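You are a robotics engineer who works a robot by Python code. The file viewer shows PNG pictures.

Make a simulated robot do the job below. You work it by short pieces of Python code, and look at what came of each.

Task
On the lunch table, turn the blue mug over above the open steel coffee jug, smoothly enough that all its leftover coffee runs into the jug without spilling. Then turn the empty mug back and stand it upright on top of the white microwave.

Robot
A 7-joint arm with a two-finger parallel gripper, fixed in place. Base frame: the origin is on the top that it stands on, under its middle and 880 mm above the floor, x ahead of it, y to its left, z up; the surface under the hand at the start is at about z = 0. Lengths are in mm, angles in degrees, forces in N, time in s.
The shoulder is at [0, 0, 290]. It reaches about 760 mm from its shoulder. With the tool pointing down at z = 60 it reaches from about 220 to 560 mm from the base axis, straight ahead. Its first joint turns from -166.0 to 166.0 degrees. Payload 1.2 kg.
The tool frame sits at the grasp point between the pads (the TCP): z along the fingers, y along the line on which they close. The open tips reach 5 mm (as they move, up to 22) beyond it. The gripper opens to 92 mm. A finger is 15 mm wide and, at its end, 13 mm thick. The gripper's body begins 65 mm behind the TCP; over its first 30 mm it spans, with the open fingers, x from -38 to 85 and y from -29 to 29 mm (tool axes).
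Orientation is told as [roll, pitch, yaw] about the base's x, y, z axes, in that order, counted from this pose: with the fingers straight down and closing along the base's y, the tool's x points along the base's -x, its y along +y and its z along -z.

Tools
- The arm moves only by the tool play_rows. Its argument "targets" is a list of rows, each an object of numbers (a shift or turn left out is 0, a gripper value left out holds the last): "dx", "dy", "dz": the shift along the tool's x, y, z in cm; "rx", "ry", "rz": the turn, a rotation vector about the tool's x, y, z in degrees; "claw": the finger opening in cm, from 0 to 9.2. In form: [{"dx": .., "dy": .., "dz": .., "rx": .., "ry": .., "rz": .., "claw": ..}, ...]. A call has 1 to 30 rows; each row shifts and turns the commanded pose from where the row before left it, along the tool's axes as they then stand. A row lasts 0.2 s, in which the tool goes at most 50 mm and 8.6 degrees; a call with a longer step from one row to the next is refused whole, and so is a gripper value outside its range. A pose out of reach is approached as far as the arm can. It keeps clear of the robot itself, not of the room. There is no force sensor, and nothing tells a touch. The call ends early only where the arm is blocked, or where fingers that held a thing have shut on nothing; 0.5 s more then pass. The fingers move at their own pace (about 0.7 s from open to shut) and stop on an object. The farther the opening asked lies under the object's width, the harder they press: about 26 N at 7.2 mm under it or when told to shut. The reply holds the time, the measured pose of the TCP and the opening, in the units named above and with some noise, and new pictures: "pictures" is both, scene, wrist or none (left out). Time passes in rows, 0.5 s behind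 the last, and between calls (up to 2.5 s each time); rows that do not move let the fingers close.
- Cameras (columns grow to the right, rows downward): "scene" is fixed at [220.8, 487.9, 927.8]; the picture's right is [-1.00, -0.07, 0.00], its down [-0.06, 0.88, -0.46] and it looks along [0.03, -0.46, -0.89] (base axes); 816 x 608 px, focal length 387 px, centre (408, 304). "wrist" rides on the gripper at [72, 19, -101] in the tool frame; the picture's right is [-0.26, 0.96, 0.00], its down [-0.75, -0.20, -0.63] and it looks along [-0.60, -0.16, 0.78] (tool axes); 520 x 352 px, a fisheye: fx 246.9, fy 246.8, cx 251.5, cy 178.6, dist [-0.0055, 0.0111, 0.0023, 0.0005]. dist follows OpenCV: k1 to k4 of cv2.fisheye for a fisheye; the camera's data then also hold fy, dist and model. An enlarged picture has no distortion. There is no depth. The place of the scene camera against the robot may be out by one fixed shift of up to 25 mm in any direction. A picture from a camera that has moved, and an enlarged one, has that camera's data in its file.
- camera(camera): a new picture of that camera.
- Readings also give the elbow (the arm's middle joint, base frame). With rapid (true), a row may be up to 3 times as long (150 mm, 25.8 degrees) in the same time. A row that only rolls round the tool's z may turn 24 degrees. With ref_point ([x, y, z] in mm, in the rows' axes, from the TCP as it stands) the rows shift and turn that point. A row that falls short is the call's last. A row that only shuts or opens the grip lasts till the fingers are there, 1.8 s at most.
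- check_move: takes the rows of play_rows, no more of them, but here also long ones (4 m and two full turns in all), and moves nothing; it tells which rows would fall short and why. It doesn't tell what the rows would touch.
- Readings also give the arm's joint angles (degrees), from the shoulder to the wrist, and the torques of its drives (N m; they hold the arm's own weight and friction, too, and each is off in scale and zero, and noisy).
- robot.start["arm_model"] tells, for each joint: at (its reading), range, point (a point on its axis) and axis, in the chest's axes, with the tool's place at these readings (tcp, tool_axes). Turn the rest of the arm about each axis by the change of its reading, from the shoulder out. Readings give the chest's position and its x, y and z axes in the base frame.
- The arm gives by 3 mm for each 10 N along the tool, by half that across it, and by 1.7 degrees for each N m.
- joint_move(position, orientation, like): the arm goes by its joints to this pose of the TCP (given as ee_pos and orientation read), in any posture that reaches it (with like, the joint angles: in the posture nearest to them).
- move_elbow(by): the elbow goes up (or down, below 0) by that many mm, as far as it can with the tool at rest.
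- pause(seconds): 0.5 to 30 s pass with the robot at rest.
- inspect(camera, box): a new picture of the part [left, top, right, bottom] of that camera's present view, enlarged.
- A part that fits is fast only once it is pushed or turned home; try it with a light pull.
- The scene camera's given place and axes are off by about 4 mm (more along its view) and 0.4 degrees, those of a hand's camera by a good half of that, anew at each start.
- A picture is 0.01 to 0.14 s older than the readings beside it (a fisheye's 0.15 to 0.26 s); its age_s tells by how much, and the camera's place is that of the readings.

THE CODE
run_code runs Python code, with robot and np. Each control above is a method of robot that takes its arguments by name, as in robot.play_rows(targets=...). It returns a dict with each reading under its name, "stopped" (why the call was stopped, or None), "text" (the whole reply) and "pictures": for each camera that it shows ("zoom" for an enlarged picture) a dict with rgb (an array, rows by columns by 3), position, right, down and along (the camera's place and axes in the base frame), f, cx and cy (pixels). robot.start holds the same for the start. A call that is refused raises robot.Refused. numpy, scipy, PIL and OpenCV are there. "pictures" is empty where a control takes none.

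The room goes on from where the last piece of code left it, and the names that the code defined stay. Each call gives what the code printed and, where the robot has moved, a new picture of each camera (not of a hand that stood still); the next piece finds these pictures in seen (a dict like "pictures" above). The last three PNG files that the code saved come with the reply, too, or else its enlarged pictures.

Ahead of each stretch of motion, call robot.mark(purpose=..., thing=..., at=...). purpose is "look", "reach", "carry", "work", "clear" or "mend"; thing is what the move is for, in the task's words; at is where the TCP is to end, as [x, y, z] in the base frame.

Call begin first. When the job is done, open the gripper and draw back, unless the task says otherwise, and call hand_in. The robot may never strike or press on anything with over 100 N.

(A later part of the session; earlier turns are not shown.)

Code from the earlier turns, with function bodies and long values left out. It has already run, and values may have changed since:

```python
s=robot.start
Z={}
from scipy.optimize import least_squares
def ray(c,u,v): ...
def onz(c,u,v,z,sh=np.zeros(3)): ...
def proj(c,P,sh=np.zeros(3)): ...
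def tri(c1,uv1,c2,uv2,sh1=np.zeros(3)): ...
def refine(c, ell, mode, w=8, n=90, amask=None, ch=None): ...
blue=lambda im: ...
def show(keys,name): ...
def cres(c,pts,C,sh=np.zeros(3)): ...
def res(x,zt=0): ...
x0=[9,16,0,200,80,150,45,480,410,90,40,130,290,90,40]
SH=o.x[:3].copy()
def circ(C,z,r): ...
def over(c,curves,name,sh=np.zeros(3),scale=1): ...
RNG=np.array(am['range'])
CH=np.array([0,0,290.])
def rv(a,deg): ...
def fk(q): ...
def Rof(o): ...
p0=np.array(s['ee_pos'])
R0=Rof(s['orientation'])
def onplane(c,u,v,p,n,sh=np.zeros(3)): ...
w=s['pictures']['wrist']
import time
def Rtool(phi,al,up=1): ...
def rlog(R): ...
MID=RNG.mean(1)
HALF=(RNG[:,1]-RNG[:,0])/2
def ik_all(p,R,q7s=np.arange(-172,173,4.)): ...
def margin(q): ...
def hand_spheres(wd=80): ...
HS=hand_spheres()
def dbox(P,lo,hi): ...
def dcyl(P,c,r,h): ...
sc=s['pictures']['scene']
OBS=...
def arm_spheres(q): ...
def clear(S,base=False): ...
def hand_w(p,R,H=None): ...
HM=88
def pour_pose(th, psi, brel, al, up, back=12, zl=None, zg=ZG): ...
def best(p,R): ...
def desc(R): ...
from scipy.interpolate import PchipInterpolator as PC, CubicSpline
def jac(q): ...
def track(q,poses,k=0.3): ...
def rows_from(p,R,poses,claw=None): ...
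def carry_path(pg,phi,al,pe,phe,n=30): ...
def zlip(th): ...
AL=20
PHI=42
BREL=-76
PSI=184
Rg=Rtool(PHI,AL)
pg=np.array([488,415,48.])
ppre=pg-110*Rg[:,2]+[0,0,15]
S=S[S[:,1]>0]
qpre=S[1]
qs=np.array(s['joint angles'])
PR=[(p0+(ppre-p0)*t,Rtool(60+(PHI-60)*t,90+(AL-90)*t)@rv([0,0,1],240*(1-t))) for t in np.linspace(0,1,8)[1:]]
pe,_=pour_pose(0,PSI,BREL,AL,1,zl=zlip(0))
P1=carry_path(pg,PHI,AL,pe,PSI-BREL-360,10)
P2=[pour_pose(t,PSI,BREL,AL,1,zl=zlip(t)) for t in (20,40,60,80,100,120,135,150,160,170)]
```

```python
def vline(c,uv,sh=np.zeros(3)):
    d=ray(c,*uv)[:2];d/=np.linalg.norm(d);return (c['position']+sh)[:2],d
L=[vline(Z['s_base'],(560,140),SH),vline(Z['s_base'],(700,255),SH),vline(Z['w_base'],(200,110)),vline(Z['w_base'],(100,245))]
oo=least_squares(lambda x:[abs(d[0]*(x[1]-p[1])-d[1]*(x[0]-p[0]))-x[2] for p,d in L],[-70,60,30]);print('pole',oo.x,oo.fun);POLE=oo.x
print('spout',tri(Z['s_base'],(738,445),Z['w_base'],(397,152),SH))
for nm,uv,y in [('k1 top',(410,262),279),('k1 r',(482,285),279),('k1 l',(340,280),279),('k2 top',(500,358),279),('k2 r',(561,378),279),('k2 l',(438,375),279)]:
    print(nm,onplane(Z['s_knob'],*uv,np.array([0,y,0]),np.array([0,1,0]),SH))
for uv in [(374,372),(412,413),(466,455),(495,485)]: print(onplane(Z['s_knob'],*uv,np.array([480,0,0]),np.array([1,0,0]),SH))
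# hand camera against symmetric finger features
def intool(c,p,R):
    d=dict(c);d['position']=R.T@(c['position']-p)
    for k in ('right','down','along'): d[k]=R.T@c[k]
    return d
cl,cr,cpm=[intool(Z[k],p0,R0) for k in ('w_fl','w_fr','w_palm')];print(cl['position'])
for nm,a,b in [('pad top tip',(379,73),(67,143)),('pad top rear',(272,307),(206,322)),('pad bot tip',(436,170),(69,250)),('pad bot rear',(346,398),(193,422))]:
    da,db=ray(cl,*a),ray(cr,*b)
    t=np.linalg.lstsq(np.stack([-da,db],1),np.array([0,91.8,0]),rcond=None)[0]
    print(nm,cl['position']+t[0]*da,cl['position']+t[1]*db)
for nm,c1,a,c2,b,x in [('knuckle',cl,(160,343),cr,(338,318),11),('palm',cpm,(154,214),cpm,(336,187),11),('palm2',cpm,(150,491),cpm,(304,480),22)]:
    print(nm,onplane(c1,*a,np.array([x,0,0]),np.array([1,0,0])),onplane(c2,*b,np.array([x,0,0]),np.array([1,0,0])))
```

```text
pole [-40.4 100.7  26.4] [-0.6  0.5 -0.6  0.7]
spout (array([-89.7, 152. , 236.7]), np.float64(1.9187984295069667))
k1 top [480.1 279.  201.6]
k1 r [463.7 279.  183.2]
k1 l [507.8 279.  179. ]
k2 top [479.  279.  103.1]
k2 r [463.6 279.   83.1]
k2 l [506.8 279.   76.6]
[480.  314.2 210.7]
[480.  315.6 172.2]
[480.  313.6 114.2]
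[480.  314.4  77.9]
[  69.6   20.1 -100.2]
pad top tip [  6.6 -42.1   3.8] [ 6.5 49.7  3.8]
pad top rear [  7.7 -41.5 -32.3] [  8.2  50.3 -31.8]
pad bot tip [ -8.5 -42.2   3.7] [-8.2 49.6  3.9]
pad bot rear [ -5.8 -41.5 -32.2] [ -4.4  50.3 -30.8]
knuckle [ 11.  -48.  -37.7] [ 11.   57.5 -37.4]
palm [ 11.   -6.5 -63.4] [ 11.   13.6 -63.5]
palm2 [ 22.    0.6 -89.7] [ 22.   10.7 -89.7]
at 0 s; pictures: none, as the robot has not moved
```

```python
DC=np.array([0.9,-4.1,1.0])
for k in Z:
    if k.startswith('w_'):
        Z[k]=dict(Z[k]);Z[k]['position']=np.array([66.8,255.1,590.6])+R0@DC
o=least_squares(res,x0,loss='soft_l1',args=(0,));SH=o.x[:3].copy();JUG=o.x[3:7].copy();MUG=o.x[7:11].copy();WH=o.x[11:15].copy();print(SH,JUG,MUG,WH)
MWC=tri(Z['s_mw'],(651,444),Z['w_mw'],(389,269),SH)[0];print(MWC)
RED=onz(sc,528,441,88,SH);KET=onz(sc,626,320,235,SH);POLE=np.array([-41.3,96.6,27])
OBS.update(wall=lambda P:P[:,1]+109,mw=lambda P:dbox(P,[423,-89,0],[890,275,261]),knob=lambda P:np.minimum(np.minimum(dbox(P,[461,275,55],[508,299,205]),dbox(P,[477,275,55],[490,312,205])),dbox(P,[560,275,35],[580,324,225])),
  jugh=lambda P:dbox(P,[250,114,25],[307,141,122]),kettle=lambda P:np.minimum(dcyl(P,KET,80,250),dcyl(P,[-110,148],22,238)),pole=lambda P:dcyl(P,POLE,27,800))
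def arm_spheres(q):
    p,R,P,A=fk(q);S=[]
    for t in (70,100,130,170,210,250): S.append([*(P[1]+A[2]*t),38])
    S.append([*P[3],42])
    for t in np.linspace(.25,1,4): S.append([*(P[3]+(P[4]-P[3])*t),38])
    return np.array(S)
def sols(p,R,step=12.,mc=6):
    S=ik_all(p,R,np.arange(-168,169,step))
    if len(S)==0: return S
    S=S[(S[:,0]<90)&(S[:,0]>-150)]
    return np.array([q for q in S if clear(arm_spheres(q))[0]>mc])
def best(p,R):
    if clear(hand_w(p,R)[8:],True)[0]<5: return -8
    S=sols(p,R,8.)
    return margin(S).max() if len(S) else -9
t0=time.time()
for up,al in ((1,20),(1,35),(-1,38)):
    for brel in (45,20,0,-20,-45,-70,-90):
        print('up',up,'al',al,'brel',brel)
        for psi in range(-180,180,20):
            v=[best(*pour_pose(th,psi,brel,al,up,zl=zlip(th)+5)) for th in (20,50,80,110,125,140,160)]
            if all(x>0 for x in v[2:5]): print('   psi',psi,np.round(v))
print(time.time()-t0)
```

```text
[  5.3   3.4 -19.8] [206.4 110.7 144.4  45.8] [486.6 414.1  87.5  38.8] [134.2 300.1  88.   40.2]
[423.9 274.4 261. ]
up 1 al 20 brel 45
   psi -40 [-9. 34. 32. 20. 13. -8. -8.]
   psi -20 [-9. 25. 30. 17.  8. -8. -8.]
   psi 0 [-9.  5. 23. 20. 10.  0. -8.]
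   psi 20 [-9. -9. 12. 12. 13.  6. -9.]
up 1 al 20 brel 20
   psi -40 [-9. 21. 21. 29. 24. -9. -8.]
   psi -20 [-9. 10. 18. 33. 22. -8. -8.]
   psi 0 [-9. -9. 13. 31. 17.  5. -8.]
up 1 al 20 brel 0
up 1 al 20 brel -20
   psi 60 [-8. -9. 14. 32. 17.  6. -9.]
   psi 80 [-8. 12. 18. 32. 24.  4. -9.]
   psi 100 [-8. 21. 22. 29.  5. -9. -9.]
up 1 al 20 brel -45
   psi 40 [-8. -9. 12. 20. 15. -8. -8.]
   psi 60 [-8. -9. 25. 19.  9. -8. -8.]
   psi 80 [-8. 26. 32. 17.  8. -9. -9.]
   psi 100 [-9. 33. 32. 21. 14.  6. -9.]
up 1 al 20 brel -70
   psi 120 [ 8. 15. 16. 11.  5. -9. -9.]
up 1 al 20 brel -90
up 1 al 35 brel 45
   psi -20 [-9. 24. 31. 12.  2. -8. -8.]
   psi 20 [-9. -9. 12. 15.  6. -9. -8.]
up 1 al 35 brel 20
   psi -20 [-9. 11. 21. 28. 15. -8. -8.]
   psi 0 [-9. -9. 20. 20.  8. -8. -8.]
   psi 20 [-8. -9.  4. 20.  6. -9. -8.]
   psi 40 [-8. -9.  4. 28. 12. -9. -8.]
up 1 al 35 brel 0
   psi 0 [-8. -9. 13. 29. 16. -8. -8.]
   psi 20 [-8. -9.  4. 22.  9. -8. -8.]
   psi 40 [-8. -9. 12. 23.  9. -9. -8.]
   psi 60 [-9. -9. 13. 31. 12. -9. -9.]
up 1 al 35 brel -20
   psi 40 [-9. -9. 17. 19.  6. -8. -8.]
   psi 60 [-9.  5. 20. 20.  9. -9. -8.]
   psi 80 [-8. -9. 22. 29.  6.  3. -9.]
up 1 al 35 brel -45
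   psi 80 [-9. 26. 31. 13.  4. -9. -8.]
   psi 100 [33. 32. 35.  4.  8. -9. -9.]
up 1 al 35 brel -70
up 1 al 35 brel -90
up -1 al 38 brel 45
   psi -20 [19. 24. 31. 11.  2. -8. -8.]
   psi 20 [-9. -9. 23. 14.  5. -9. -9.]
up -1 al 38 brel 20
   psi -20 [-9. 12. 22. 26. 13. -8. -8.]
   psi 0 [-9. -9. 21. 18.  6. -8. -8.]
   psi 20 [-9. -9. 18. 18.  5. -9. -9.]
   psi 40 [-8. -8. 14. 25. 11.  1. -9.]
up -1 al 38 brel 0
   psi 0 [-9. -9. 15. 27. 14. -8. -8.]
   psi 20 [-8. -8. 15. 20.  7. -8. -8.]
   psi 40 [-8. -8. 16. 20.  7. -9. -9.]
   psi 60 [-8. -9. 15. 29. 13.  2. -9.]
up -1 al 38 brel -20
   psi 20 [-8. -8. 15. 23. 10. -8. -8.]
   psi 40 [-8. -9. 18. 17.  4. -8. -8.]
   psi 60 [-9. -9. 21. 19.  7. -9. -9.]
   psi 80 [-8. 13. 23. 18. 11.  0. -9.]
up -1 al 38 brel -45
   psi 80 [21. 25. 31. 12.  3. -9. -9.]
   psi 100 [32. 31. 34.  0.  6. -9. -9.]
up -1 al 38 brel -70
up -1 al 38 brel -90
20.27778649330139
at 0 s; pictures: none, as the robot has not moved
```

```python
def margin6(q): return (HALF[:6]-abs(q[...,:6]-MID[:6])).min(-1)
def dirmap(p):
    print('TCP',p);azs=list(range(-180,180,15));print('dn  '+' '.join('%4d'%a for a in azs))
    for dn in (0,10,20,30,40,50,60,70,80):
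        row=[]
        for az in azs:
            R=Rtool(az,dn)
            if clear(hand_w(p,R)[8:13],True)[0]<5: row.append('   x');continue
            S=ik_all(p,R,np.arange(-170,171,10.))
            m=None
            if len(S):
                for q in S[np.argsort(-margin6(S))]:
                    if clear(arm_spheres(q))[0]>4: m=margin6(q);break
            row.append('   .' if m is None else '%4d'%m)
        print('%3d '%dn+' '.join(row))
for p in ([206,110,220],[245,90,210],[215,65,210],[235,135,260],[225,120,330],[330,220,230]): dirmap(np.array(p,float))
```

```text
TCP [206. 110. 220.]
dn  -180 -165 -150 -135 -120 -105  -90  -75  -60  -45  -30  -15    0   15   30   45   60   75   90  105  120  135  150  165
  0    x    x    .    .    2    0    .    .    .    .    .    .    x    x    x    x    .    x    x    x    .    .    .    x
 10    x    x    .    1    6    5    .    .    .    .    .    .    x    x    x    x    .    x    x    x    .    .    .    x
 20    x    x    5    8   13    .    .    .    2    .    .    .    x    x    x    x    .    x    x    x    .    .    .    x
 30   19   14   13   15   20    7    .    .    .    .    .    .    x    x    x    x    .    .    .    .    .   17    .   10
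 40   28   22   21   23   29   23    .    .    .    6    .    .    .    x    x    x    .    .    .    .    .    .   29   34
 50   34   32   32   33   33   30   15    .    9    .    .    .    .    x    x    .    .    .    .    .    .   21   26   31
 60   29   31   32   31   29   26   22   17   12    .    .    .    .    .    .    .    .    .    .    .    5   19   23   27
 70   23   24   25   24   22   22   18   15   11    .    .    0    .    .    .    .    .    .    .    .    .   15   18   21
 80   16   17   18   17   17   15    .   12   10    .    7    .    4    .    .    .    .    6    .    9    .   13   14   15
TCP [245.  90. 210.]
dn  -180 -165 -150 -135 -120 -105  -90  -75  -60  -45  -30  -15    0   15   30   45   60   75   90  105  120  135  150  165
  0    x    x    x    x    6    3    .    .    .    .    .    .    x    x    x    x    x    x    x    x    x    x    x    x
 10    x    x    x    x   10    0    .    .    .    .    .    .    x    x    x    x    x    x    x    x    x    x    x    x
 20    x    x    x    8   16    .    .    .    9    .    .    .    x    x    x    x    x    x    x    x    x    .    x    x
 30   14   10   11   15   22   30    .    .   17    .    .    .    x    x    x    .    .    x    x    x    .    .    .   19
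 40   22   19   20   23   31   34   16   22    .    .    .    .    .    x    x    .    .    .    .    .    .   15   32   28
 50   32   30   30   33   38   34   28   20    .    6    .    .    .    .    .    .    .    .    .   16   12   31   36   37
 60   37   37   37   35   33   30   25   20    1    .    .    .    .    .    .    .    .    .    .   15   21   26   30   34
 70   29   30   31   30   27   24   22   18   14   10    .    .    .    .    .    .    .    7   12   15   18   22   26   28
 80   22   23   23   22   22   20   18   17   14    .   11    .    8    .    8    .    .    .   13    .   17   19   20   21
TCP [215.  65. 210.]
dn  -180 -165 -150 -135 -120 -105  -90  -75  -60  -45  -30  -15    0   15   30   45   60   75   90  105  120  135  150  165
  0    x    x    x    4   10    .    .    .    .    .    .    x    x    x    x    x    x    x    x    x    x    x    x    x
 10    x    x    x    9   16    .    .    .    5    .    .    x    x    x    x    x    x    x    x    x    x    x    x    x
 20    x    x   10   15   22    7   16    .    .    .    .    x    x    x    x    x    x    x    x    x    x    x    .    x
 30   18   16   17   21   30   32    .    .    .    .    .    x    x    x    x    x    x    x    x    x    x    .    .    .
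 40   27   25   26   30   32   27   22    .    .    .    .    .    x    x    x    x    x    x    x    x    x    .   32   32
 50   33   34   34   32   29   24   11    .    .    .    .    .    x    x    x    .    .    .    .    .    .   23   27   31
 60   27   29   28   26   23   19    .    .    .    .    .    .    .    .    .    .    .    .    .    .   10   19   23   26
 70   22   21   21   21   18   15   12    .    .    .    .    .    .    .    .    .    .    .    .    6    4   14   17   20
 80    .   14    .   14    .   11    .    .    6    .    .    .    .    .    .    .    .    .    .    8    .   11    .   13
TCP [235. 135. 260.]
dn  -180 -165 -150 -135 -120 -105  -90  -75  -60  -45  -30  -15    0   15   30   45   60   75   90  105  120  135  150  165
  0    x    x    x    .    .    .    .    .    .    .    .    .    .    x    x    x    .    .    .    .    .    .    x    x
 10    x    x    x    .    .    .    .    .    .    .    .    .    .    x    x    x    .    .    .    .    .    .    x    x
 20    4    .    .    .    3    4    .    .    .    .    .    .    .    x    x    x    .    .    .    .    .    .    .    7
 30   10    3    1    4    9    9    .    .    .    .    .    .    .    x    x    x    .    .    .    .    .    .    .   15
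 40   16   11   10   11   16    .    .    .    .    .    7    .    .    .    .    .    .    .    5    .    .    .    7   15
 50   24   20   18   20   24   23   10   20    .   16    .    .    .    .    .    .    .    .    .   15   25   19   38   31
 60   34   30   29   30   33   38   35    9   24   19   13    .    .    .    .    .    .    8   13   19   25   30   35   38
 70   36   37   38   37   36   34   32   28   24   20    .    .   10    .    .    .    .    .   16   20   24   28   32   34
 80   29   31   32   31   31   29   27   26   24   21   20   18   17    .    .    .   17    .   19   21   23   25   27   28
TCP [225. 120. 330.]
dn  -180 -165 -150 -135 -120 -105  -90  -75  -60  -45  -30  -15    0   15   30   45   60   75   90  105  120  135  150  165
  0    .    .    .    .    .    .    .    .    .    .    .    .    .    x    x    x    .    x    x    x    .    .    .    .
 10    .    .    .    .    .    .    .    .    .    .    .    .    .    x    x    x    .    x    x    x    .    .    .    .
 20    .    .    .    .    .    .    .    .    .    .    .    .    .    .    .    .    .    .    x    .    .    .    .    .
 30    0    .    .    .    .    .    .    .    .    .    .    .    .    .    .    .    .    .    .    .    .    .    0    4
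 40    6    1    .    2    5    1    .    .    .    .    .    .    .    .    .    .    .    .    .    .    .    .    .   10
 50   12    8    7    9   11    6    .    .    .    .    .   11    .    .    .    .    .    .   19    .    .    .    .   16
 60   19   16   15   17   17    .    0    7    .   13    .    .    .    .    .    .   13   17   21   26   19   27   31   23
 70   27   25   24   26   28   23   23   23   22   23   25    .    .   17    .    .   19   21   24   28   32   35   35   31
 80   36   35   35   35   36   36   34   33   31   29   28   26   25   24    .   24   25   26   28   30   32   33   35   37
TCP [330. 220. 230.]
dn  -180 -165 -150 -135 -120 -105  -90  -75  -60  -45  -30  -15    0   15   30   45   60   75   90  105  120  135  150  165
  0    x    x    x    x    .    .    .    .    .    .    .    .    .    .    .    .    .    .    .    x    x    x    x    x
 10    x    x    x    x    .    .    0    2    .    .    .    .    .    1    .    .    .    0    .    x    x    x    x    x
 20    x    x    x    x    .    .    6   10    .    .    .    .    .    .    .    0    .   16   21    .    x    x    x    x
 30    x    x    x    x    .    .   12    0    .   12    6   15    .    6    .    .    9   18    8    9   16    x    x    x
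 40    0    .    .    .    .    6   18    .    .   19   29   10    2   11    .    9   14   22   31   41   38   41   25   12
 50   11    5    2    3    7   15   25   29   35   26   14   29   10   18    .   16   20   27   33   41   51   45   31   20
 60   22   17   15   16   19   25   34   43   53   47   40   35   29   26    .   24   27   31   37   43   50   47   38   29
 70   34   30   29   29   32   36   42   48   53   48   43   39   36   33   33   32   34   38   41   46   50   51   45   39
 80   46   44   44   44   45   47   49   52   52   49   47   45   44   42   42   41   43   45   46   49   51   53   51   48
at 0 s; pictures: none, as the robot has not moved
```

```python
L1=np.hypot(30,290);L2=np.hypot(30,216);OFF4=np.arctan2(30,290)+np.arctan2(30,216)
G6,G7=np.meshgrid(np.radians(np.linspace(-115,115,93)),np.radians(np.linspace(-172,172,116)),indexing='ij')
def _f(Wt,q6,q7):
    c7,s7,c6,s6=np.cos(q7),np.sin(q7),np.cos(q6),np.sin(q6)
    a=c7*Wt[0]-s7*Wt[1];py=s7*Wt[0]+c7*Wt[1]
    px=c6*a+s6*Wt[2];pz=-s6*a+c6*Wt[2]-54
    c=(px**2+py**2+pz**2-L1**2-L2**2)/(2*L1*L2);q4=np.arccos(np.clip(c,-1,1))+OFF4
    return px-(30*np.cos(q4)-290*np.sin(q4)-30),abs(c)<=1,q4,py,pz
def Rv(ax,a):
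    c,s_=np.cos(a),np.sin(a);M=np.zeros((len(a),3,3));i,j=[(1,2),(2,0),(0,1)][ax]
    M[:,ax,ax]=1;M[:,i,i]=c;M[:,j,j]=c;M[:,i,j]=-s_;M[:,j,i]=s_;return M
def ik2(p,R):
    W=p-196*R[:,2]-CH;Wt=R.T@W;f,ok,*_=_f(Wt,G6,G7);A=[];B=[]
    for sl0,sl1 in (((slice(0,-1),slice(None)),(slice(1,None),slice(None))),((slice(None),slice(0,-1)),(slice(None),slice(1,None)))):
        m=(f[sl0]*f[sl1]<0)&ok[sl0]&ok[sl1];t=f[sl0][m]/(f[sl0][m]-f[sl1][m])
        A.append(G6[sl0][m]*(1-t)+G6[sl1][m]*t);B.append(G7[sl0][m]*(1-t)+G7[sl1][m]*t)
    q6=np.concatenate(A);q7=np.concatenate(B)
    if len(q6)==0: return np.zeros((0,7)),np.zeros(0)
    _,_,q4,py,pz=_f(Wt,q6,q7);sg=np.sign(30*np.sin(q4)+290*np.cos(q4)+216);q5=np.arctan2(sg*py,sg*pz)*-1
    q5=-q5 if SG5>0 else q5
    R5=R@Rv(2,-q7)@Rv(1,-q6);R3=R5@Rv(0,-q5)@Rv(1,-q4)
    b=np.arccos(np.clip(R3[:,2,2],-1,1));a=np.arctan2(R3[:,1,2],R3[:,0,2]);g=np.arctan2(R3[:,2,1],-R3[:,2,0])
    Q=np.degrees(np.vstack([np.stack([-a,b,g,q4,q5,q6,q7],1),np.stack([-a-np.pi,-b,g+np.pi,q4,q5,q6,q7],1)]));Q=(Q+180)%360-180
    U=np.vstack([R3[:,:,2]]*2);El=np.vstack([290*R3[:,:,2]+30*R3[:,:,0]]*2)+CH;J5=np.vstack([W-54*R5[:,:,2]]*2)+CH
    m=margin(Q)>=0;Q,U,El,J5=Q[m],U[m],El[m],J5[m]
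    if len(Q)==0: return Q,np.zeros(0)
    P=np.stack([CH+U*t for t in (70,95,120,160,220)]+[El+(J5-El)*t for t in (0,.33,.66,1)],1).reshape(-1,3)
    c=np.min([OBS[k](P) for k in ('table','wall','mw','jug','white','kettle','pole')],0).reshape(len(Q),-1).min(1)-38
    return Q,c
SG5=1
Q,c=ik2(np.array([245,90,210.]),Rtool(-100,30));print(len(Q),max(np.linalg.norm(fk(q)[0]-[245,90,210]) for q in Q))
def dirmap(p,roll=0,mc=4):
    print('TCP',p);azs=list(range(-180,180,15));print('dn  '+' '.join('%4d'%a for a in azs))
    for dn in (0,10,20,30,40,50,60,70,80):
        row=[]
        for az in azs:
            R=Rtool(az,dn)
            if clear(hand_w(p,R)[8:13],True)[0]<5: row.append('   x');continue
            m=-1
            for rr in (0,180):
                Q,c=ik2(p,R@rv([0,0,1],rr));Q=Q[c>mc]
                if len(Q): m=max(m,margin6(Q).max())
            row.append('   .' if m<0 else '%4d'%m)
        print('%3d '%dn+' '.join(row))
for p in ([206,110,220],[245,90,210],[290,160,200],[330,220,200],[380,290,160]): dirmap(np.array(p,float))
```

```text
68 0.2387856699638951
TCP [206. 110. 220.]
dn  -180 -165 -150 -135 -120 -105  -90  -75  -60  -45  -30  -15    0   15   30   45   60   75   90  105  120  135  150  165
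  0    x    x    .    .    2    1    .    .    .    .    .    .    x    x    x    x    .    x    x    x    .    .    .    x
 10    x    x    .    1    7    6    .    .    .    .    .    .    x    x    x    x    .    x    x    x    .    .    .    x
 20    x    x    5    8   13    .    .    .    .    .    .    .    x    x    x    x    .    x    x    x    .    .    .    x
 30   19   14   13   15   20    6    9    9   13    1    .    .    x    x    x    x    .    .    .    .    .   19   19   26
 40   28   22   21   23   29   35   27   23   15    6    .    .    .    x    x    x    .    .    .    .   17   24   31   35
 50   35   33   32   34   34   31   26   20   13    6    .    .    .    x    x    .    .    .    0    8   15   22   27   32
 60   30   31   32   31   29   26   22   18   12    6    1    .    .    .    .    .    .    .    .    8   14   19   23   27
 70   23   25   25   25   24   21   19   15   11    7    4    0    .    .    .    .    .    .    .    8   12   16   19   22
 80   17   18   18   18   17   16   14   12   11    9    7    .    .    4    .    .    .    6    7    9   11   13   14   16
TCP [245.  90. 210.]
dn  -180 -165 -150 -135 -120 -105  -90  -75  -60  -45  -30  -15    0   15   30   45   60   75   90  105  120  135  150  165
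  0    x    x    x    x    6    7    .    .    .    .    .    .    x    x    x    x    x    x    x    x    x    x    x    x
 10    x    x    x    x   11    2    .    .    .    3    .    .    x    x    x    x    x    x    x    x    x    x    x    x
 20    x    x    x    8   16    0    9    8    6    .    .    .    x    x    x    x    x    x    x    x    x    .    x    x
 30   14   10   11   15   22   28   19   21   17    6    .    .    x    x    x    .    .    x    x    x    .    .    .   19
 40   22   19   20   23   31   38   32   24   15    6    .    .    .    x    x    .    .    .    .    .    .   28   33   29
 50   33   30   31   34   39   34   29   22   15    7    .    .    .    .    .    .    .    .    .   17   24   31   36   37
 60   37   38   38   36   34   30   25   20   14    8    .    .    .    .    .    .    .    .   10   16   22   27   31   35
 70   30   31   31   30   28   26   22   19   15   11    6    .    .    .    .    .    .    7   12   16   20   23   26   29
 80   23   23   23   23   22   21   19   17   15   12   11    9    8    8    8    8   10   11   13   15   17   19   21   22
TCP [290. 160. 200.]
dn  -180 -165 -150 -135 -120 -105  -90  -75  -60  -45  -30  -15    0   15   30   45   60   75   90  105  120  135  150  165
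  0    x    x    x    x    .    .    0    .    .    .    .    .    .    .    .    .    .    .    .    .    x    x    x    x
 10    x    x    x    x    .    5    7    .    .    .    .    .    .    .    .    .    .    .    .    .    x    x    x    x
 20    x    x    x    x    0   11    3    .    1    5    9    .    .    .    .    .    .    .    .    .    x    x    x    x
 30    x    x    x    x    8   18    .   11   15   14   16    5    .    .    .    .    .    6   18   25   22    x    x    x
 40   16   10    9   11   17   25   32   28   27   27   17    7    .    .    .    .    0    8   18   28   35   41   36   24
 50   25   21   20   22   26   35   44   42   35   27   18   11    .    0    .    .    5   12   19   28   36   43   42   33
 60   37   34   33   34   38   43   45   40   33   27   21   15   11    7    6    7   10   16   22   28   34   40   46   43
 70   47   46   45   46   47   44   41   37   33   28   24   21   17   15   14   15   17   21   25   29   33   38   41   44
 80   40   40   41   40   39   38   36   34   32   30   28   26   25   24   23   23   24   26   28   30   33   35   36   38
TCP [330. 220. 200.]
dn  -180 -165 -150 -135 -120 -105  -90  -75  -60  -45  -30  -15    0   15   30   45   60   75   90  105  120  135  150  165
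  0    x    x    x    x    .    .    .    .    .    .    .    .    .    .    0    1    .    4    5    x    x    x    x    x
 10    x    x    x    x    .    .    2    5    .    .    0    1    .    .    .    .    6    6   14    x    x    x    x    x
 20    x    x    x    x    .    .    8    8    .    4   10   13    6    .    .    0    6   16   28    x    x    x    x    x
 30    x    x    x    x    .    0   15    .    6   13   20   23   13    5    .    .    9   18   28   38    x    x    x    x
 40    x    x    x    x    .    9   22   14   24   28   33   25   17   10    7    8   13   21   30   40   51    x    x    x
 50    x    x    6    7   12   19   29   43   43   42   36   28   21   16   14   14   19   25   32   41   50   49   36    x
 60   27   22   20   21   24   30   39   48   53   45   39   32   27   24   22   22   25   30   36   42   49   53   43   34
 70   40   36   35   35   38   42   47   53   51   46   42   38   34   32   31   31   33   36   39   44   49   53   50   44
 80   51   50   49   49   50   52   55   52   50   47   45   43   42   40   40   40   41   42   44   46   48   51   53   53
TCP [380. 290. 160.]
dn  -180 -165 -150 -135 -120 -105  -90  -75  -60  -45  -30  -15    0   15   30   45   60   75   90  105  120  135  150  165
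  0    x    x    x    .    .    .    .    .   12    .    .    0    3    9    x    x    x    x    x    x    x    x    x    x
 10    x    x    x    .    .    .    .    .   16    .    2    9   12   18   21   21   26   35    x    x    x    x    x    x
 20    x    x    x    .    .    .    .    .   22    0   13   20   27   26   21   21   26   34    x    x    x    x    x    x
 30    x    x    x    .    .    .    .    .   29   16   24   33   35   27   23   22   27   36    x    x    x    x    x    x
 40    x    x    x    .    .    .    .   15   36   32   38   47   38   31   27   27   31   38    x    x    x    x    x    x
 50    x    x    .    .    .    .    .   25   42   57   57   50   42   37   34   34   37   42    x    x    x    x    x    x
 60    x    x    x    .    .    8   21   34   47   59   61   54   48   44   42   42   44   48    x    x    x    x    x    x
 70    x    x    x    x   22   27   34   42   51   59   64   59   55   52   51   50   52   55    x    x    x    x    x    x
 80    x    x    x    x   40   43   46   50   54   58   62   65   63   61   61   61   61   63    x    x    x    x    x    x
at 0 s; pictures: none, as the robot has not moved
```

```python
AL=13;PHI=34;ZG=48
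def mug_in_tool(al,zg,fwd=3,lat=0):
    Rt=Rtool(0,al);return Rt.T@np.array([-fwd,lat,-zg]),Rt.T   # bottom centre, mug axes (x fwd, y left, z up)
MB,MR=mug_in_tool(AL,ZG)
def mug_state(p,R):
    b=p+R@MB;A=R@MR;u=A[:,2];th=np.degrees(np.arccos(np.clip(u[2],-1,1)))
    g=np.array([0,0,-1.]);d=g-(g@u)*u;n=np.linalg.norm(d);d=d/n if n>1e-6 else A[:,0]
    return b,u,th,b+HM*u+40*d
tt=np.linspace(0,2*np.pi,24,endpoint=False)
MP=np.vstack([np.stack([40*np.cos(tt),40*np.sin(tt),np.full(24,z)],1) for z in (0,15,30,45,60,75,88)]+[[[0,60,75],[0,77,55],[0,72,35],[0,55,18]]])
def mug_pts(p,R): return np.c_[(MP@MR.T+MB)@R.T+p,np.zeros(len(MP))]
def Rar(az,dn,roll): return Rtool(az,dn)@rv([0,0,1],roll)
def lip_pose(R,zl,back):
    b,u,th,lip=mug_state(np.zeros(3),R);h=u[:2]/np.linalg.norm(u[:2])
    return np.r_[JUG[:2]-back*h,zl]-lip
def report(poses,q=None,every=1):
    for i,(p,R) in enumerate(poses):
        Q,c=ik2(p,R);b,u,th,lip=mug_state(p,R);txt='none'
        if len(Q):
            sc_=np.minimum(np.minimum(margin(Q),c*1.5),25)
            if q is not None: sc_=sc_-.25*np.linalg.norm(Q-q,axis=1)
            j=sc_.argmax();q=Q[j];txt='%s m%.0f c%.0f'%(q.round().astype(int),margin(q),c[j])
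        if i%every==0 or i==len(poses)-1: print(i+1,p.round(),desc(R),'th %.0f'%th,'lip',(lip-np.r_[JUG[:2],JUG[2]]).round(),txt,'| hand %.0f %s'%clear(hand_w(p,R),True),'mug %.0f %s'%clear(mug_pts(p,R),True))
    return q
Rg=Rtool(PHI,AL);pg=np.r_[MUG[:2],0]-Rg@MB
ppre=pg-80*Rg[:,2]-8*Rg[:,1]
# pour keys: az,dn,roll,lip z,back
PK=[(-98,38,10,225,18),(-102,37,35,205,16),(-105,36,60,186,14),(-106,35,80,174,13),(-108,34,100,168,12),(-110,32,120,167,12),(-113,29,145,168,16),(-117,24,175,170,22)]
PP=[(lip_pose(Rar(*k[:3]),*k[3:]),Rar(*k[:3])) for k in PK]
CK=[(*pg,PHI,AL,0),(pg[0]-10,pg[1]-3,100,PHI-2,AL,0),(420,380,170,15,18,0),(365,310,210,-15,28,0),(320,240,225,-45,37,0),(275,180,225,-75,39,0)]
CP=[(np.array(k[:3],float),Rar(*k[3:])) for k in CK]
QK=[(250,100,240,-108,40,100),(290,130,280,-90,50,40),(350,160,335,-60,52,10),(440,170,365,-25,32,0),(510,170,350,-5,AL,0),(515,170,309,-5,AL,0)]
QP=[(np.array(k[:3],float),Rar(*k[3:])) for k in QK]
report(CP+PP+QP,np.array([-55,80,-25,70,0,-40,-155.]))
PR=[(p0+(ppre-p0)*t,Rar(60+(PHI-60)*t,90+(AL-90)*t,240*(1-t))) for t in np.linspace(0,1,6)[1:]]
print(len(PR),robot.check_move(targets=rows_from(p0,R0,PR+CP+PP+QP[:2]))['text'])
```

```text
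1 [489. 416.  48.] az 34 dn 13 th 0 lip [313. 326. -56.] [ -56   83  -18   69   19  -41 -145] m27 c24 | hand 23 table mug 0 table
2 [479. 413. 100.] az 32 dn 13 th 0 lip [304. 322.  -4.] [ -58   73  -17   79   20  -40 -145] m27 c22 | hand 30 knob mug 52 table
3 [420. 380. 170.] az 15 dn 18 th 5 lip [253. 280.  62.] [ -62   55   -4   95   46  -24 -136] m36 c17 | hand 37 knob mug 49 knob
4 [365. 310. 210.] az -15 dn 28 th 15 lip [203. 187.  95.] [ -64   46    6   95   67   10 -129] m17 c14 | hand 59 mw mug 22 mw
5 [320. 240. 225.] az -45 dn 37 th 24 lip [149.  94. 102.] [ -67   43   -2   92   73   40 -122] m11 c11 | hand 60 mw mug 52 mw
6 [275. 180. 225.] az -75 dn 39 th 26 lip [ 82.  20. 100.] [ -70   43  -13   93   76   63 -112] m8 c7 | hand 69 jug mug 33 jug
7 [242. 170. 206.] az -98 dn 38 th 27 lip [ 9. 16. 81.] [-73  51 -25  89  77  83 -97] m7 c4 | hand 46 jug mug 5 jug
8 [275. 128. 198.] az -102 dn 37 th 39 lip [15.  4. 61.] [-65  51 -26  91  66  79 -64] m18 c13 | hand 21 jug mug 11 jug
9 [274.  99. 198.] az -105 dn 36 th 58 lip [14. -2. 42.] [-63  49 -27  97  58  77 -31] m26 c16 | hand 9 jug mug 15 jug
10 [263.  86. 200.] az -106 dn 35 th 74 lip [12. -5. 30.] [-62  46 -24 101  59  75 -10] m25 c17 | hand 7 jug mug 17 jug
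11 [247.  80. 207.] az -108 dn 34 th 91 lip [10. -7. 24.] [-62  44 -24 104  61  76  10] m23 c17 | hand 14 jug mug 22 jug
12 [231.  80. 215.] az -110 dn 32 th 107 lip [ 8. -9. 23.] [-65  44 -25 106  64  79  28] m20 c14 | hand 26 jug mug 21 jug
13 [214.  86. 222.] az -113 dn 29 th 126 lip [  6. -15.  24.] [-68  47 -29 105  71  84  46] m13 c9 | hand 43 jug mug 22 jug
14 [201.  95. 224.] az -117 dn 24 th 143 lip [ -7. -21.  26.] [-79  60 -47 102  73  96  61] m11 c-6 | hand 55 jug mug 24 jug
15 [250. 100. 240.] az -108 dn 40 th 89 lip [11. 14. 58.] [-67  40 -30 100  66  81   1] m18 c11 | hand 50 jug mug 56 jug
16 [290. 130. 280.] az -90 dn 50 th 49 lip [ 37. -10. 133.] [-69  34 -30  93  67  75 -73] m17 c9 | hand 95 mw mug 72 mw
17 [350. 160. 335.] az -60 dn 52 th 40 lip [157.  -3. 198.] [ -68   30  -28   83   66   64 -130] m18 c10 | hand 74 mw mug 52 mw
18 [440. 170. 365.] az -25 dn 32 th 19 lip [277.  39. 246.] [ -60   23  -19   94   52   25 -150] m22 c19 | hand 94 mw mug 47 mw
19 [510. 170. 350.] az -5 dn 13 th 0 lip [340.  56. 246.] [ -54   28  -25  105   33  -15 -148] m24 c25 | hand 64 mw mug 41 mw
20 [515. 170. 309.] az -5 dn 13 th 0 lip [345.  56. 205.] [ -54   34  -26  106   33  -20 -142] m30 c25 | hand 23 mw mug 0 mw
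5 would fall short: row 19, 20 (row 19: the arm would meet the robot's body; short by 3.0 mm and 5.0 degrees; another posture of the arm reaches the last pose)
at 0 s; pictures: scene, wrist
```

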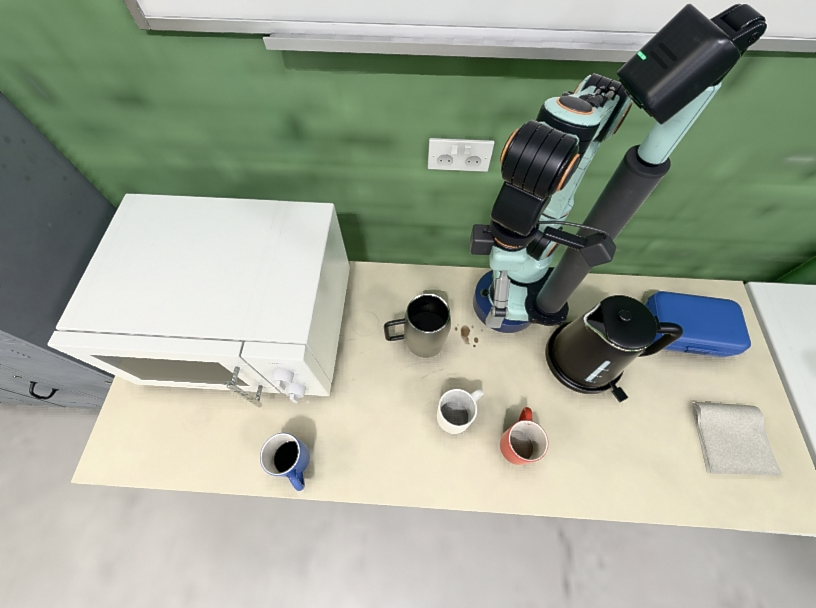

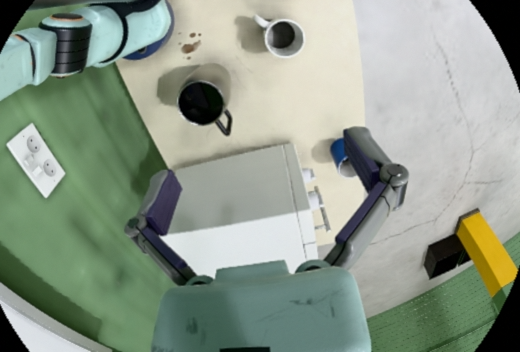

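```python
AL=11;MB,MR=mug_in_tool(AL,ZG)
def score(p,R):
    Q,c=ik2(p,R)
    if len(Q)==0: return -99,None
    m=(Q[:,4]>35)&(Q[:,0]<0)&(Q[:,0]>-110)
    if not m.any(): return -99,None
    v=np.minimum(margin(Q[m]),c[m]*1.3);return v.max(),Q[m][v.argmax()]
for zl,back in ((165,22),(165,30),(180,25)):
    print('zl',zl,'back',back,[*range(-135,-74,10)])
    for dn in (22,25,28,31,34):
        print(dn,[round(float(score(lip_pose(Rar(az,dn,175),zl,back),Rar(az,dn,175))[0])) for az in range(-135,-74,10)])
for p in ([365,310,200],[335,240,215],[315,185,215],[295,140,212]):
    print(p,[*range(-120,1,15)])
    for dn in (25,30,35,40,45):
        print(dn,[round(float(score(np.array(p,float),Rar(az,dn,0))[0])) for az in range(-120,1,15)])
```

```text
zl 165 back 22 [-135, -125, -115, -105, -95, -85, -75]
22 [9, -3, -10, 1, 3, 2, 2]
25 [13, 2, 1, 5, 4, 4, 4]
28 [16, 7, 9, 10, 10, 10, 10]
31 [19, 17, 15, 15, 14, 12, 13]
34 [22, 24, 20, 18, 16, 17, 10]
zl 165 back 30 [-135, -125, -115, -105, -95, -85, -75]
22 [10, -2, -3, 3, 4, 6, 5]
25 [14, 3, 6, 9, 8, 10, 10]
28 [18, 12, 13, 13, 9, 8, 12]
31 [21, 20, 18, 15, 14, 12, 10]
34 [24, 25, 20, 18, 14, 18, 16]
zl 180 back 25 [-135, -125, -115, -105, -95, -85, -75]
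22 [1, -9, -17, -5, -8, 1, 2]
25 [7, -5, -9, -1, 2, 5, 6]
28 [11, -2, 3, 5, 7, 8, 5]
31 [17, 7, 10, 11, 11, 11, 10]
34 [20, 17, 16, 13, 9, 9, 15]
[365, 310, 200] [-120, -105, -90, -75, -60, -45, -30, -15, 0]
25 [-99, -99, -99, -99, 6, -1, 8, 15, 23]
30 [-99, -99, -99, -99, 6, 1, 11, 17, 27]
35 [-99, -99, -99, -99, 7, 5, 15, 20, 30]
40 [-99, -99, -99, -99, 8, 9, 18, 26, 33]
45 [-99, -99, -99, -99, 10, 13, 21, 28, 31]
[335, 240, 215] [-120, -105, -90, -75, -60, -45, -30, -15, 0]
25 [-99, -99, -99, -5, -4, 3, 11, 15, 17]
30 [-99, -99, 1, -4, 1, 9, 12, 16, 18]
35 [-99, -99, 6, -3, 5, 10, 16, 20, 20]
40 [-99, -99, 7, 1, 10, 16, 20, 29, 22]
45 [-99, 1, 8, 7, 14, 20, 24, 29, 24]
[315, 185, 215] [-120, -105, -90, -75, -60, -45, -30, -15, 0]
25 [-99, -99, -6, -3, 5, 7, 9, 13, -99]
30 [-99, 4, -4, 2, 9, 12, 17, 12, -99]
35 [-99, 8, -1, 7, 12, 16, 21, 15, -7]
40 [2, 11, 6, 12, 17, 21, 24, 17, 9]
45 [9, 14, 14, 16, 18, 23, 26, 18, 11]
[295, 140, 212] [-120, -105, -90, -75, -60, -45, -30, -15, 0]
25 [0, -1, 1, 7, 9, 11, 8, 1, -99]
30 [6, 2, 6, 10, 13, 13, 6, -99, -99]
35 [11, 7, 11, 15, 17, 13, 13, -99, -99]
40 [16, 15, 15, 20, 20, 24, 14, 5, -99]
45 [22, 22, 21, 24, 26, 23, 15, 4, -99]
at 0 s; pictures: none, as the robot has not moved
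```

```python
def spline(K,tk,ts):
    K=np.array(K,float);return CubicSpline(tk,K,bc_type='clamped')(ts)
def to_poses(V): return [(v[:3].copy(),Rar(*v[3:6])) for v in V]
def steps(p,R,poses):
    r=rows_from(p,R,poses);return np.array([[10*np.linalg.norm([x['dx'],x['dy'],x['dz']]),np.linalg.norm([x['rx'],x['ry'],x['rz']])] for x in r])
PK=[(-58,37,28,226,26),(-62,37,55,198,18),(-66,36,80,179,13),(-70,35,100,170,12),(-74,33,120,167,13),(-78,30,148,166,20),(-80,28,176,166,29)]
PP=[(lip_pose(Rar(*k[:3]),*k[3:]),Rar(*k[:3])) for k in PK]
Rg=Rtool(PHI,AL);pg=np.r_[MUG[:2],0]-Rg@MB
ppre=pg-80*Rg[:,2]-8*Rg[:,1]
CK=[(*pg,PHI,AL,0),(pg[0]-12,pg[1]-4,95,PHI-2,AL,0),(415,375,155,17,15,0),(350,305,200,-8,25,0),(310,230,220,-33,34,5)]
CP=[(np.array(k[:3],float),Rar(*k[3:])) for k in CK]
QK=[(245,115,240,-68,40,100),(285,140,280,-50,48,40),(345,160,335,-35,46,10),(440,170,365,-15,28,0),(510,170,350,0,AL,0),(515,170,309,0,AL,0)]
QP=[(np.array(k[:3],float),Rar(*k[3:])) for k in QK]
report(CP+PP+QP,np.array([-55,80,-25,70,0,-40,-155.]))
PR=[(p0+(ppre-p0)*t,Rar(60+(PHI-60)*t,90+(AL-90)*t,240*(1-t))) for t in np.linspace(0,1,6)[1:]]
print(len(PR),robot.check_move(targets=rows_from(p0,R0,PR+CP+PP+QP[:3]))['text'])
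# reach with one steady turn
w_=rlog(R0.T@Rg);ang=np.degrees(np.linalg.norm(w_));ax_=w_/np.linalg.norm(w_);print(ang,ax_)
def prof(n,a,b):
    v=np.ones(n);v[:a]=np.sin(np.pi/2*(np.arange(a)+1)/(a+1));v[n-b:]=np.sin(np.pi/2*(np.arange(b)[::-1]+1)/(b+1));return np.cumsum(v)/v.sum()
def bez(C,t):
    C=[np.array(c,float) for c in C]
    while len(C)>1: C=[a*(1-t)+b*t for a,b in zip(C[:-1],C[1:])]
    return C[0]
ur=prof(30,2,5);upos=prof(30,4,6)
RCH=[(bez([p0,[250,340,380],[290,375,130],[340,335,85],ppre],b),R0@rv(ax_,(ang-360)*a)) for a,b in zip(ur,upos)]
print(steps(p0,R0,RCH).max(0))
T=track(s['joint angles'],RCH);H92=hand_spheres(92)
for i in range(30): print(i+1,RCH[i][0].round(),desc(RCH[i][1]),T[i].round(),'%.0f %s'%clear(hand_w(*RCH[i],H92)),'%.0f %s'%clear(arm_spheres(T[i,:7])))
print(robot.check_move(targets=rows_from(p0,R0,RCH))['text'])
```

```text
1 [489. 416.  48.] az 34 dn 11 th 0 lip [313. 326. -56.] [ -55   84  -16   68   21  -43 -145] m27 c25 | hand 19 table mug -0 table
2 [477. 412.  95.] az 32 dn 11 th 0 lip [302. 321.  -9.] [ -57   74  -14   79   24  -44 -145] m27 c23 | hand 29 knob mug 47 table
3 [415. 375. 155.] az 17 dn 15 th 4 lip [247. 276.  48.] [ -60   58    0   97   51  -32 -133] m33 c19 | hand 36 knob mug 49 knob
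4 [350. 305. 200.] az -8 dn 25 th 14 lip [189. 188.  85.] [ -64   45    9  105   68    0 -124] m16 c15 | hand 69 mw mug 33 mw
5 [310. 230. 220.] az -33 dn 34 th 23 lip [138.  83.  98.] [ -68   37    2  108   68   28 -111] m16 c10 | hand 76 mw mug 66 mw
6 [235. 186. 216.] az -58 dn 37 th 36 lip [ 9. 25. 82.] [-71  35   2 110  73  50 -74] m11 c6 | hand 44 jug mug 27 jug
7 [263. 157. 207.] az -62 dn 37 th 56 lip [14. 12. 54.] [-66  36  -1 112  68  48 -45] m16 c11 | hand 21 jug mug 24 jug
8 [265. 130. 206.] az -66 dn 36 th 76 lip [12.  5. 35.] [-65  35  -3 115  66  48 -17] m18 c14 | hand 14 jug mug 23 jug
9 [257. 113. 209.] az -70 dn 35 th 92 lip [12.  1. 26.] [-63  34  -3 117  67  49   4] m17 c16 | hand 17 jug mug 24 jug
10 [245. 101. 216.] az -74 dn 33 th 108 lip [13. -2. 23.] [-66  34  -6 118  68  52  26] m16 c13 | hand 26 jug mug 21 jug
11 [228.  93. 220.] az -78 dn 30 th 129 lip [ 16. -12.  22.] [-68  35  -7 119  70  56  55] m14 c10 | hand 43 jug mug 20 jug
12 [213.  86. 220.] az -80 dn 28 th 141 lip [  8. -28.  22.] [-65  35  -2 121  74  58  85] m10 c13 | hand 53 jug mug 20 jug
13 [245. 115. 240.] az -68 dn 40 th 90 lip [-1.  2. 57.] [-55  26  10 119  73  50  -1] m11 c24 | hand 49 jug mug 56 jug
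14 [285. 140. 280.] az -50 dn 48 th 50 lip [ 62. -23. 133.] [-61  16  -3 115  62  45 -79] m22 c18 | hand 94 mw mug 82 jug
15 [345. 160. 335.] az -35 dn 46 th 36 lip [171.   7. 201.] [ -61   15   -9  103   60   40 -132] m24 c18 | hand 82 mw mug 64 mw
16 [440. 170. 365.] az -15 dn 28 th 17 lip [279.  47. 248.] [ -60   18  -19  104   45   12 -151] m21 c19 | hand 94 mw mug 47 mw
17 [510. 170. 350.] az 0 dn 11 th 0 lip [341.  59. 246.] [ -59   29  -35  109   24  -21 -148] m24 c20 | hand 61 mw mug 41 mw
18 [515. 170. 309.] az 0 dn 11 th 0 lip [346.  59. 205.] [ -58   35  -34  110   25  -27 -142] m30 c22 | hand 20 mw mug 0 mw
5 every row is in reach
153.92353381776516 [-0.6  0.2  0.8]
[28.6  7.4]
1 [142. 240. 485.] az -72 dn 88 [-50.   0.   9.  74.  -6. 107.  63.   0.] 139 pole 21 pole
2 [151. 249. 475.] az -69 dn 83 [-51.   5.   9.  72. -18. 109.  70.   0.] 150 pole 19 pole
3 [164. 260. 459.] az -66 dn 79 [-54.  10.   5.  69. -30. 110.  76.   0.] 163 pole 21 pole
4 [178. 273. 439.] az -63 dn 74 [-59.  15.   0.  67. -40. 112.  79.   0.] 178 pole 21 pole
5 [191. 285. 417.] az -61 dn 69 [-63.  20.  -6.  65. -49. 112.  81.   0.] 191 pole 16 pole
6 [204. 296. 394.] az -58 dn 64 [-68.  25. -12.  64. -57. 112.  82.   0.] 203 pole 10 pole
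7 [216. 305. 371.] az -55 dn 60 [-72.  31. -20.  62. -66. 111.  83.   0.] 213 pole 5 pole
8 [227. 314. 347.] az -52 dn 55 [-76.  37. -28.  60. -75. 108.  84.   0.] 192 mw -1 pole
9 [238. 322. 323.] az -48 dn 51 [-79.  43. -36.  58. -84. 105.  86.   0.] 171 mw -6 pole
10 [248. 328. 300.] az -45 dn 46 [-84.  52. -52.  54. -84.  96.  88.   7.] 153 mw -14 pole
11 [258. 334. 276.] az -42 dn 42 [-99.  69. -95.  62. -84.  63.  53.   9.] 138 mw -38 pole
12 [267. 339. 254.] az -38 dn 38 [-103.   75.  -98.   69.  -75.   59.   37.    0.] 128 mw -45 pole
13 [277. 343. 233.] az -35 dn 34 [-105.   82. -100.   74.  -68.   54.   26.    0.] 116 white -50 pole
14 [285. 346. 212.] az -31 dn 30 [-107.   88. -101.   77.  -62.   49.   17.    0.] 101 white -53 pole
15 [294. 349. 193.] az -27 dn 27 [-109.   93. -102.   81.  -57.   44.   10.    0.] 88 white -56 pole
16 [303. 351. 175.] az -23 dn 23 [-111.   98. -101.   84.  -51.   39.    3.    0.] 81 white -58 pole
17 [311. 352. 158.] az -19 dn 20 [-112.  103. -100.   86.  -46.   34.   -3.    0.] 80 white -57 pole
18 [320. 354. 143.] az -15 dn 18 [-114.  107.  -98.   89.  -40.   29.   -9.    0.] 78 white -56 pole
19 [329. 355. 129.] az -11 dn 15 [-115.  110.  -96.   91.  -34.   25.  -14.    0.] 59 white -53 pole
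20 [338. 356. 117.] az -6 dn 13 [-116.  113.  -92.   94.  -28.   19.  -20.    0.] 36 white -52 pole
21 [347. 357. 106.] az -1 dn 11 [-116.  114.  -89.   96.  -21.   14.  -26.    0.] 16 white -51 pole
22 [356. 358.  96.] az 3 dn 10 [-116.  115.  -85.   97.  -13.    8.  -31.    0.] 0 white -52 pole
23 [366. 360.  88.] az 8 dn 9 [-114.  115.  -80.   98.   -6.    2.  -37.    0.] -12 white -52 pole
24 [376. 362.  81.] az 13 dn 9 [-112.  115.  -77.   99.    2.   -4.  -43.    0.] -19 white -52 pole
25 [386. 364.  76.] az 18 dn 8 [-109.  114.  -73.   99.    8.  -11.  -48.    0.] -15 white -50 pole
26 [396. 368.  71.] az 23 dn 9 [-106.  113.  -71.   98.   14.  -18.  -54.    0.] -2 white -46 pole
27 [405. 371.  68.] az 27 dn 9 [-102.  112.  -69.   98.   19.  -25.  -60.    0.] 13 white -42 pole
28 [412. 375.  66.] az 30 dn 10 [-98. 110. -67.  97.  22. -30. -66.   0.] 25 mw -37 pole
29 [417. 377.  64.] az 33 dn 11 [-95. 108. -66.  96.  23. -34. -71.   0.] 26 mw -33 pole
30 [420. 379.  63.] az 34 dn 11 [-94. 106. -64.  95.  25. -37. -75.   0.] 27 knob -30 pole
would fall short: row 9, 10, 11, 12, 13, 14, 15, 16, 17, 18, 19, 20, 21, 22, 23, 24, 25, 26, 27, 28, 29, 30 (row 9: the arm would meet the robot's body; short by 5.0 mm and 1.0 degrees; another posture of the arm reaches the last pose)
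at 0 s; pictures: scene, wrist
```

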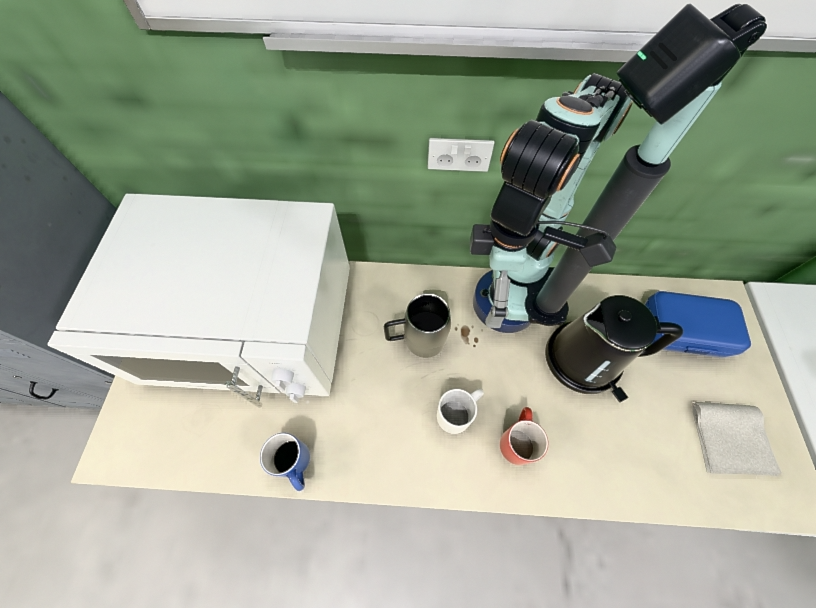

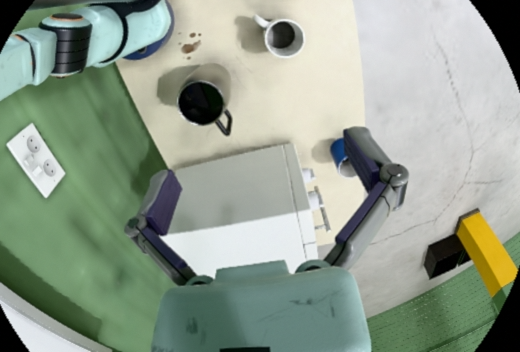

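```python
ur=prof(30,2,4);upos=prof(30,4,6)
RCH=[(bez([p0,[250,350,370],[360,400,150],[375,365,80],ppre],b),Rar(46+(PHI-46)*a,90+(AL-90)*a,226*(1-a))) for a,b in zip(ur,upos)]
print(steps(p0,R0,RCH).max(0))
T=track(s['joint angles'],RCH)
for i in range(30): print(i+1,RCH[i][0].round(),desc(RCH[i][1]),T[i].round(),'%.0f %s'%clear(hand_w(*RCH[i],H92)),'%.0f %s'%clear(arm_spheres(T[i,:7])),'mug %.0f'%(dcyl(hand_w(*RCH[i],H92)[:,:3],MUG,40,88)-H92[:,3]).min())
print(robot.check_move(targets=rows_from(p0,R0,RCH))['text'])
```

```text
[30.6  8.4]
1 [142. 240. 485.] az 46 dn 89 [-51.  -2.   8.  76.  -0. 104.  56.   0.] 132 pole 19 pole mug 506
2 [152. 250. 474.] az 45 dn 86 [-50.  -1.   8.  79.  -4.  99.  52.   0.] 133 pole 21 pole mug 494
3 [165. 263. 457.] az 45 dn 83 [-46.   0.   8.  81. -23.  93.  60.   0.] 137 pole 24 pole mug 475
4 [181. 277. 437.] az 45 dn 81 [-70.  10. -29.  72. -84.  85. 102.   0.] 146 pole 14 pole mug 446
5 [198. 291. 415.] az 44 dn 78 [-104.   20.  -81.   77.  -84.   66.   79.    0.] 156 pole -41 pole mug 411
6 [214. 303. 393.] az 44 dn 75 [-109.   25.  -90.   83.  -74.   58.   58.    0.] 168 pole -58 pole mug 378
7 [229. 315. 370.] az 43 dn 72 [-110.   29.  -92.   88.  -68.   51.   42.    0.] 180 mw -59 pole mug 346
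8 [244. 325. 347.] az 43 dn 69 [-109.   33.  -93.   92.  -63.   44.   29.    0.] 154 mw -52 pole mug 315
9 [258. 334. 324.] az 42 dn 66 [-108.   37.  -92.   96.  -60.   37.   17.    0.] 133 mw -55 pole mug 286
10 [272. 342. 301.] az 42 dn 64 [-106.   40.  -90.   99.  -57.   29.    6.    0.] 116 mw -51 pole mug 259
11 [285. 349. 279.] az 42 dn 61 [-104.   44.  -88.  101.  -54.   22.   -4.    0.] 105 mw -44 pole mug 234
12 [297. 356. 257.] az 41 dn 58 [-103.   47.  -86.  104.  -52.   15.  -13.    0.] 99 mw -44 pole mug 210
13 [309. 361. 236.] az 41 dn 55 [-101.   51.  -84.  105.  -50.    8.  -21.    0.] 98 mw -43 pole mug 189
14 [319. 365. 216.] az 40 dn 52 [-99.  54. -82. 107. -48.   1. -29.   0.] 97 mw -40 pole mug 170
15 [330. 368. 197.] az 40 dn 50 [-98.  58. -80. 108. -46.  -5. -36.   0.] 100 mw -36 pole mug 152
16 [339. 371. 179.] az 39 dn 47 [-97.  61. -78. 108. -44. -12. -43.   0.] 89 mw -33 pole mug 136
17 [348. 373. 162.] az 39 dn 44 [-96.  65. -76. 109. -41. -18. -48.   0.] 75 mw -33 pole mug 121
18 [356. 374. 146.] az 39 dn 41 [-95.  69. -75. 109. -39. -24. -53.   0.] 62 mw -32 pole mug 108
19 [364. 375. 132.] az 38 dn 38 [-95.  73. -74. 109. -35. -29. -58.   0.] 51 mw -32 pole mug 96
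20 [371. 375. 119.] az 38 dn 35 [-95.  77. -73. 108. -31. -34. -61.   0.] 42 mw -32 pole mug 85
21 [377. 375. 108.] az 37 dn 33 [-95.  81. -71. 108. -26. -37. -63.   0.] 35 mw -32 pole mug 76
22 [384. 375.  98.] az 37 dn 30 [-95.  85. -70. 107. -19. -40. -64.   0.] 31 mw -32 pole mug 69
23 [390. 375.  89.] az 36 dn 27 [-95.  88. -68. 106. -12. -42. -65.   0.] 28 mw -32 pole mug 63
24 [396. 375.  81.] az 36 dn 24 [-95.  91. -66. 105.  -4. -43. -66.   0.] 27 mw -32 pole mug 58
25 [401. 375.  75.] az 36 dn 21 [-94.  94. -64. 103.   4. -43. -68.   0.] 27 mw -31 pole mug 54
26 [407. 376.  71.] az 35 dn 18 [-94.  96. -62. 101.  11. -43. -70.   0.] 29 mw -30 pole mug 49
27 [411. 377.  67.] az 35 dn 16 [-93.  98. -61.  99.  17. -42. -74.   0.] 27 mw -28 pole mug 44
28 [415. 377.  65.] az 34 dn 14 [-92.  99. -59.  97.  23. -40. -77.   0.] 27 mw -27 pole mug 41
29 [418. 378.  64.] az 34 dn 12 [-91. 100. -58.  96.  26. -39. -80.   0.] 27 mw -25 pole mug 38
30 [420. 379.  63.] az 34 dn 11 [-90. 100. -57.  95.  28. -39. -83.   0.] 27 knob -24 pole mug 37
would fall short: row 6, 9, 11, 12, 13, 14, 15, 16, 17, 18, 19, 20, 21, 22, 23, 24, 25, 26, 27, 28, 29 (row 6: the arm would meet the robot's body; short by 6.0 mm and 2.0 degrees; another posture of the arm reaches the last pose)
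at 0 s; pictures: scene, wrist
```

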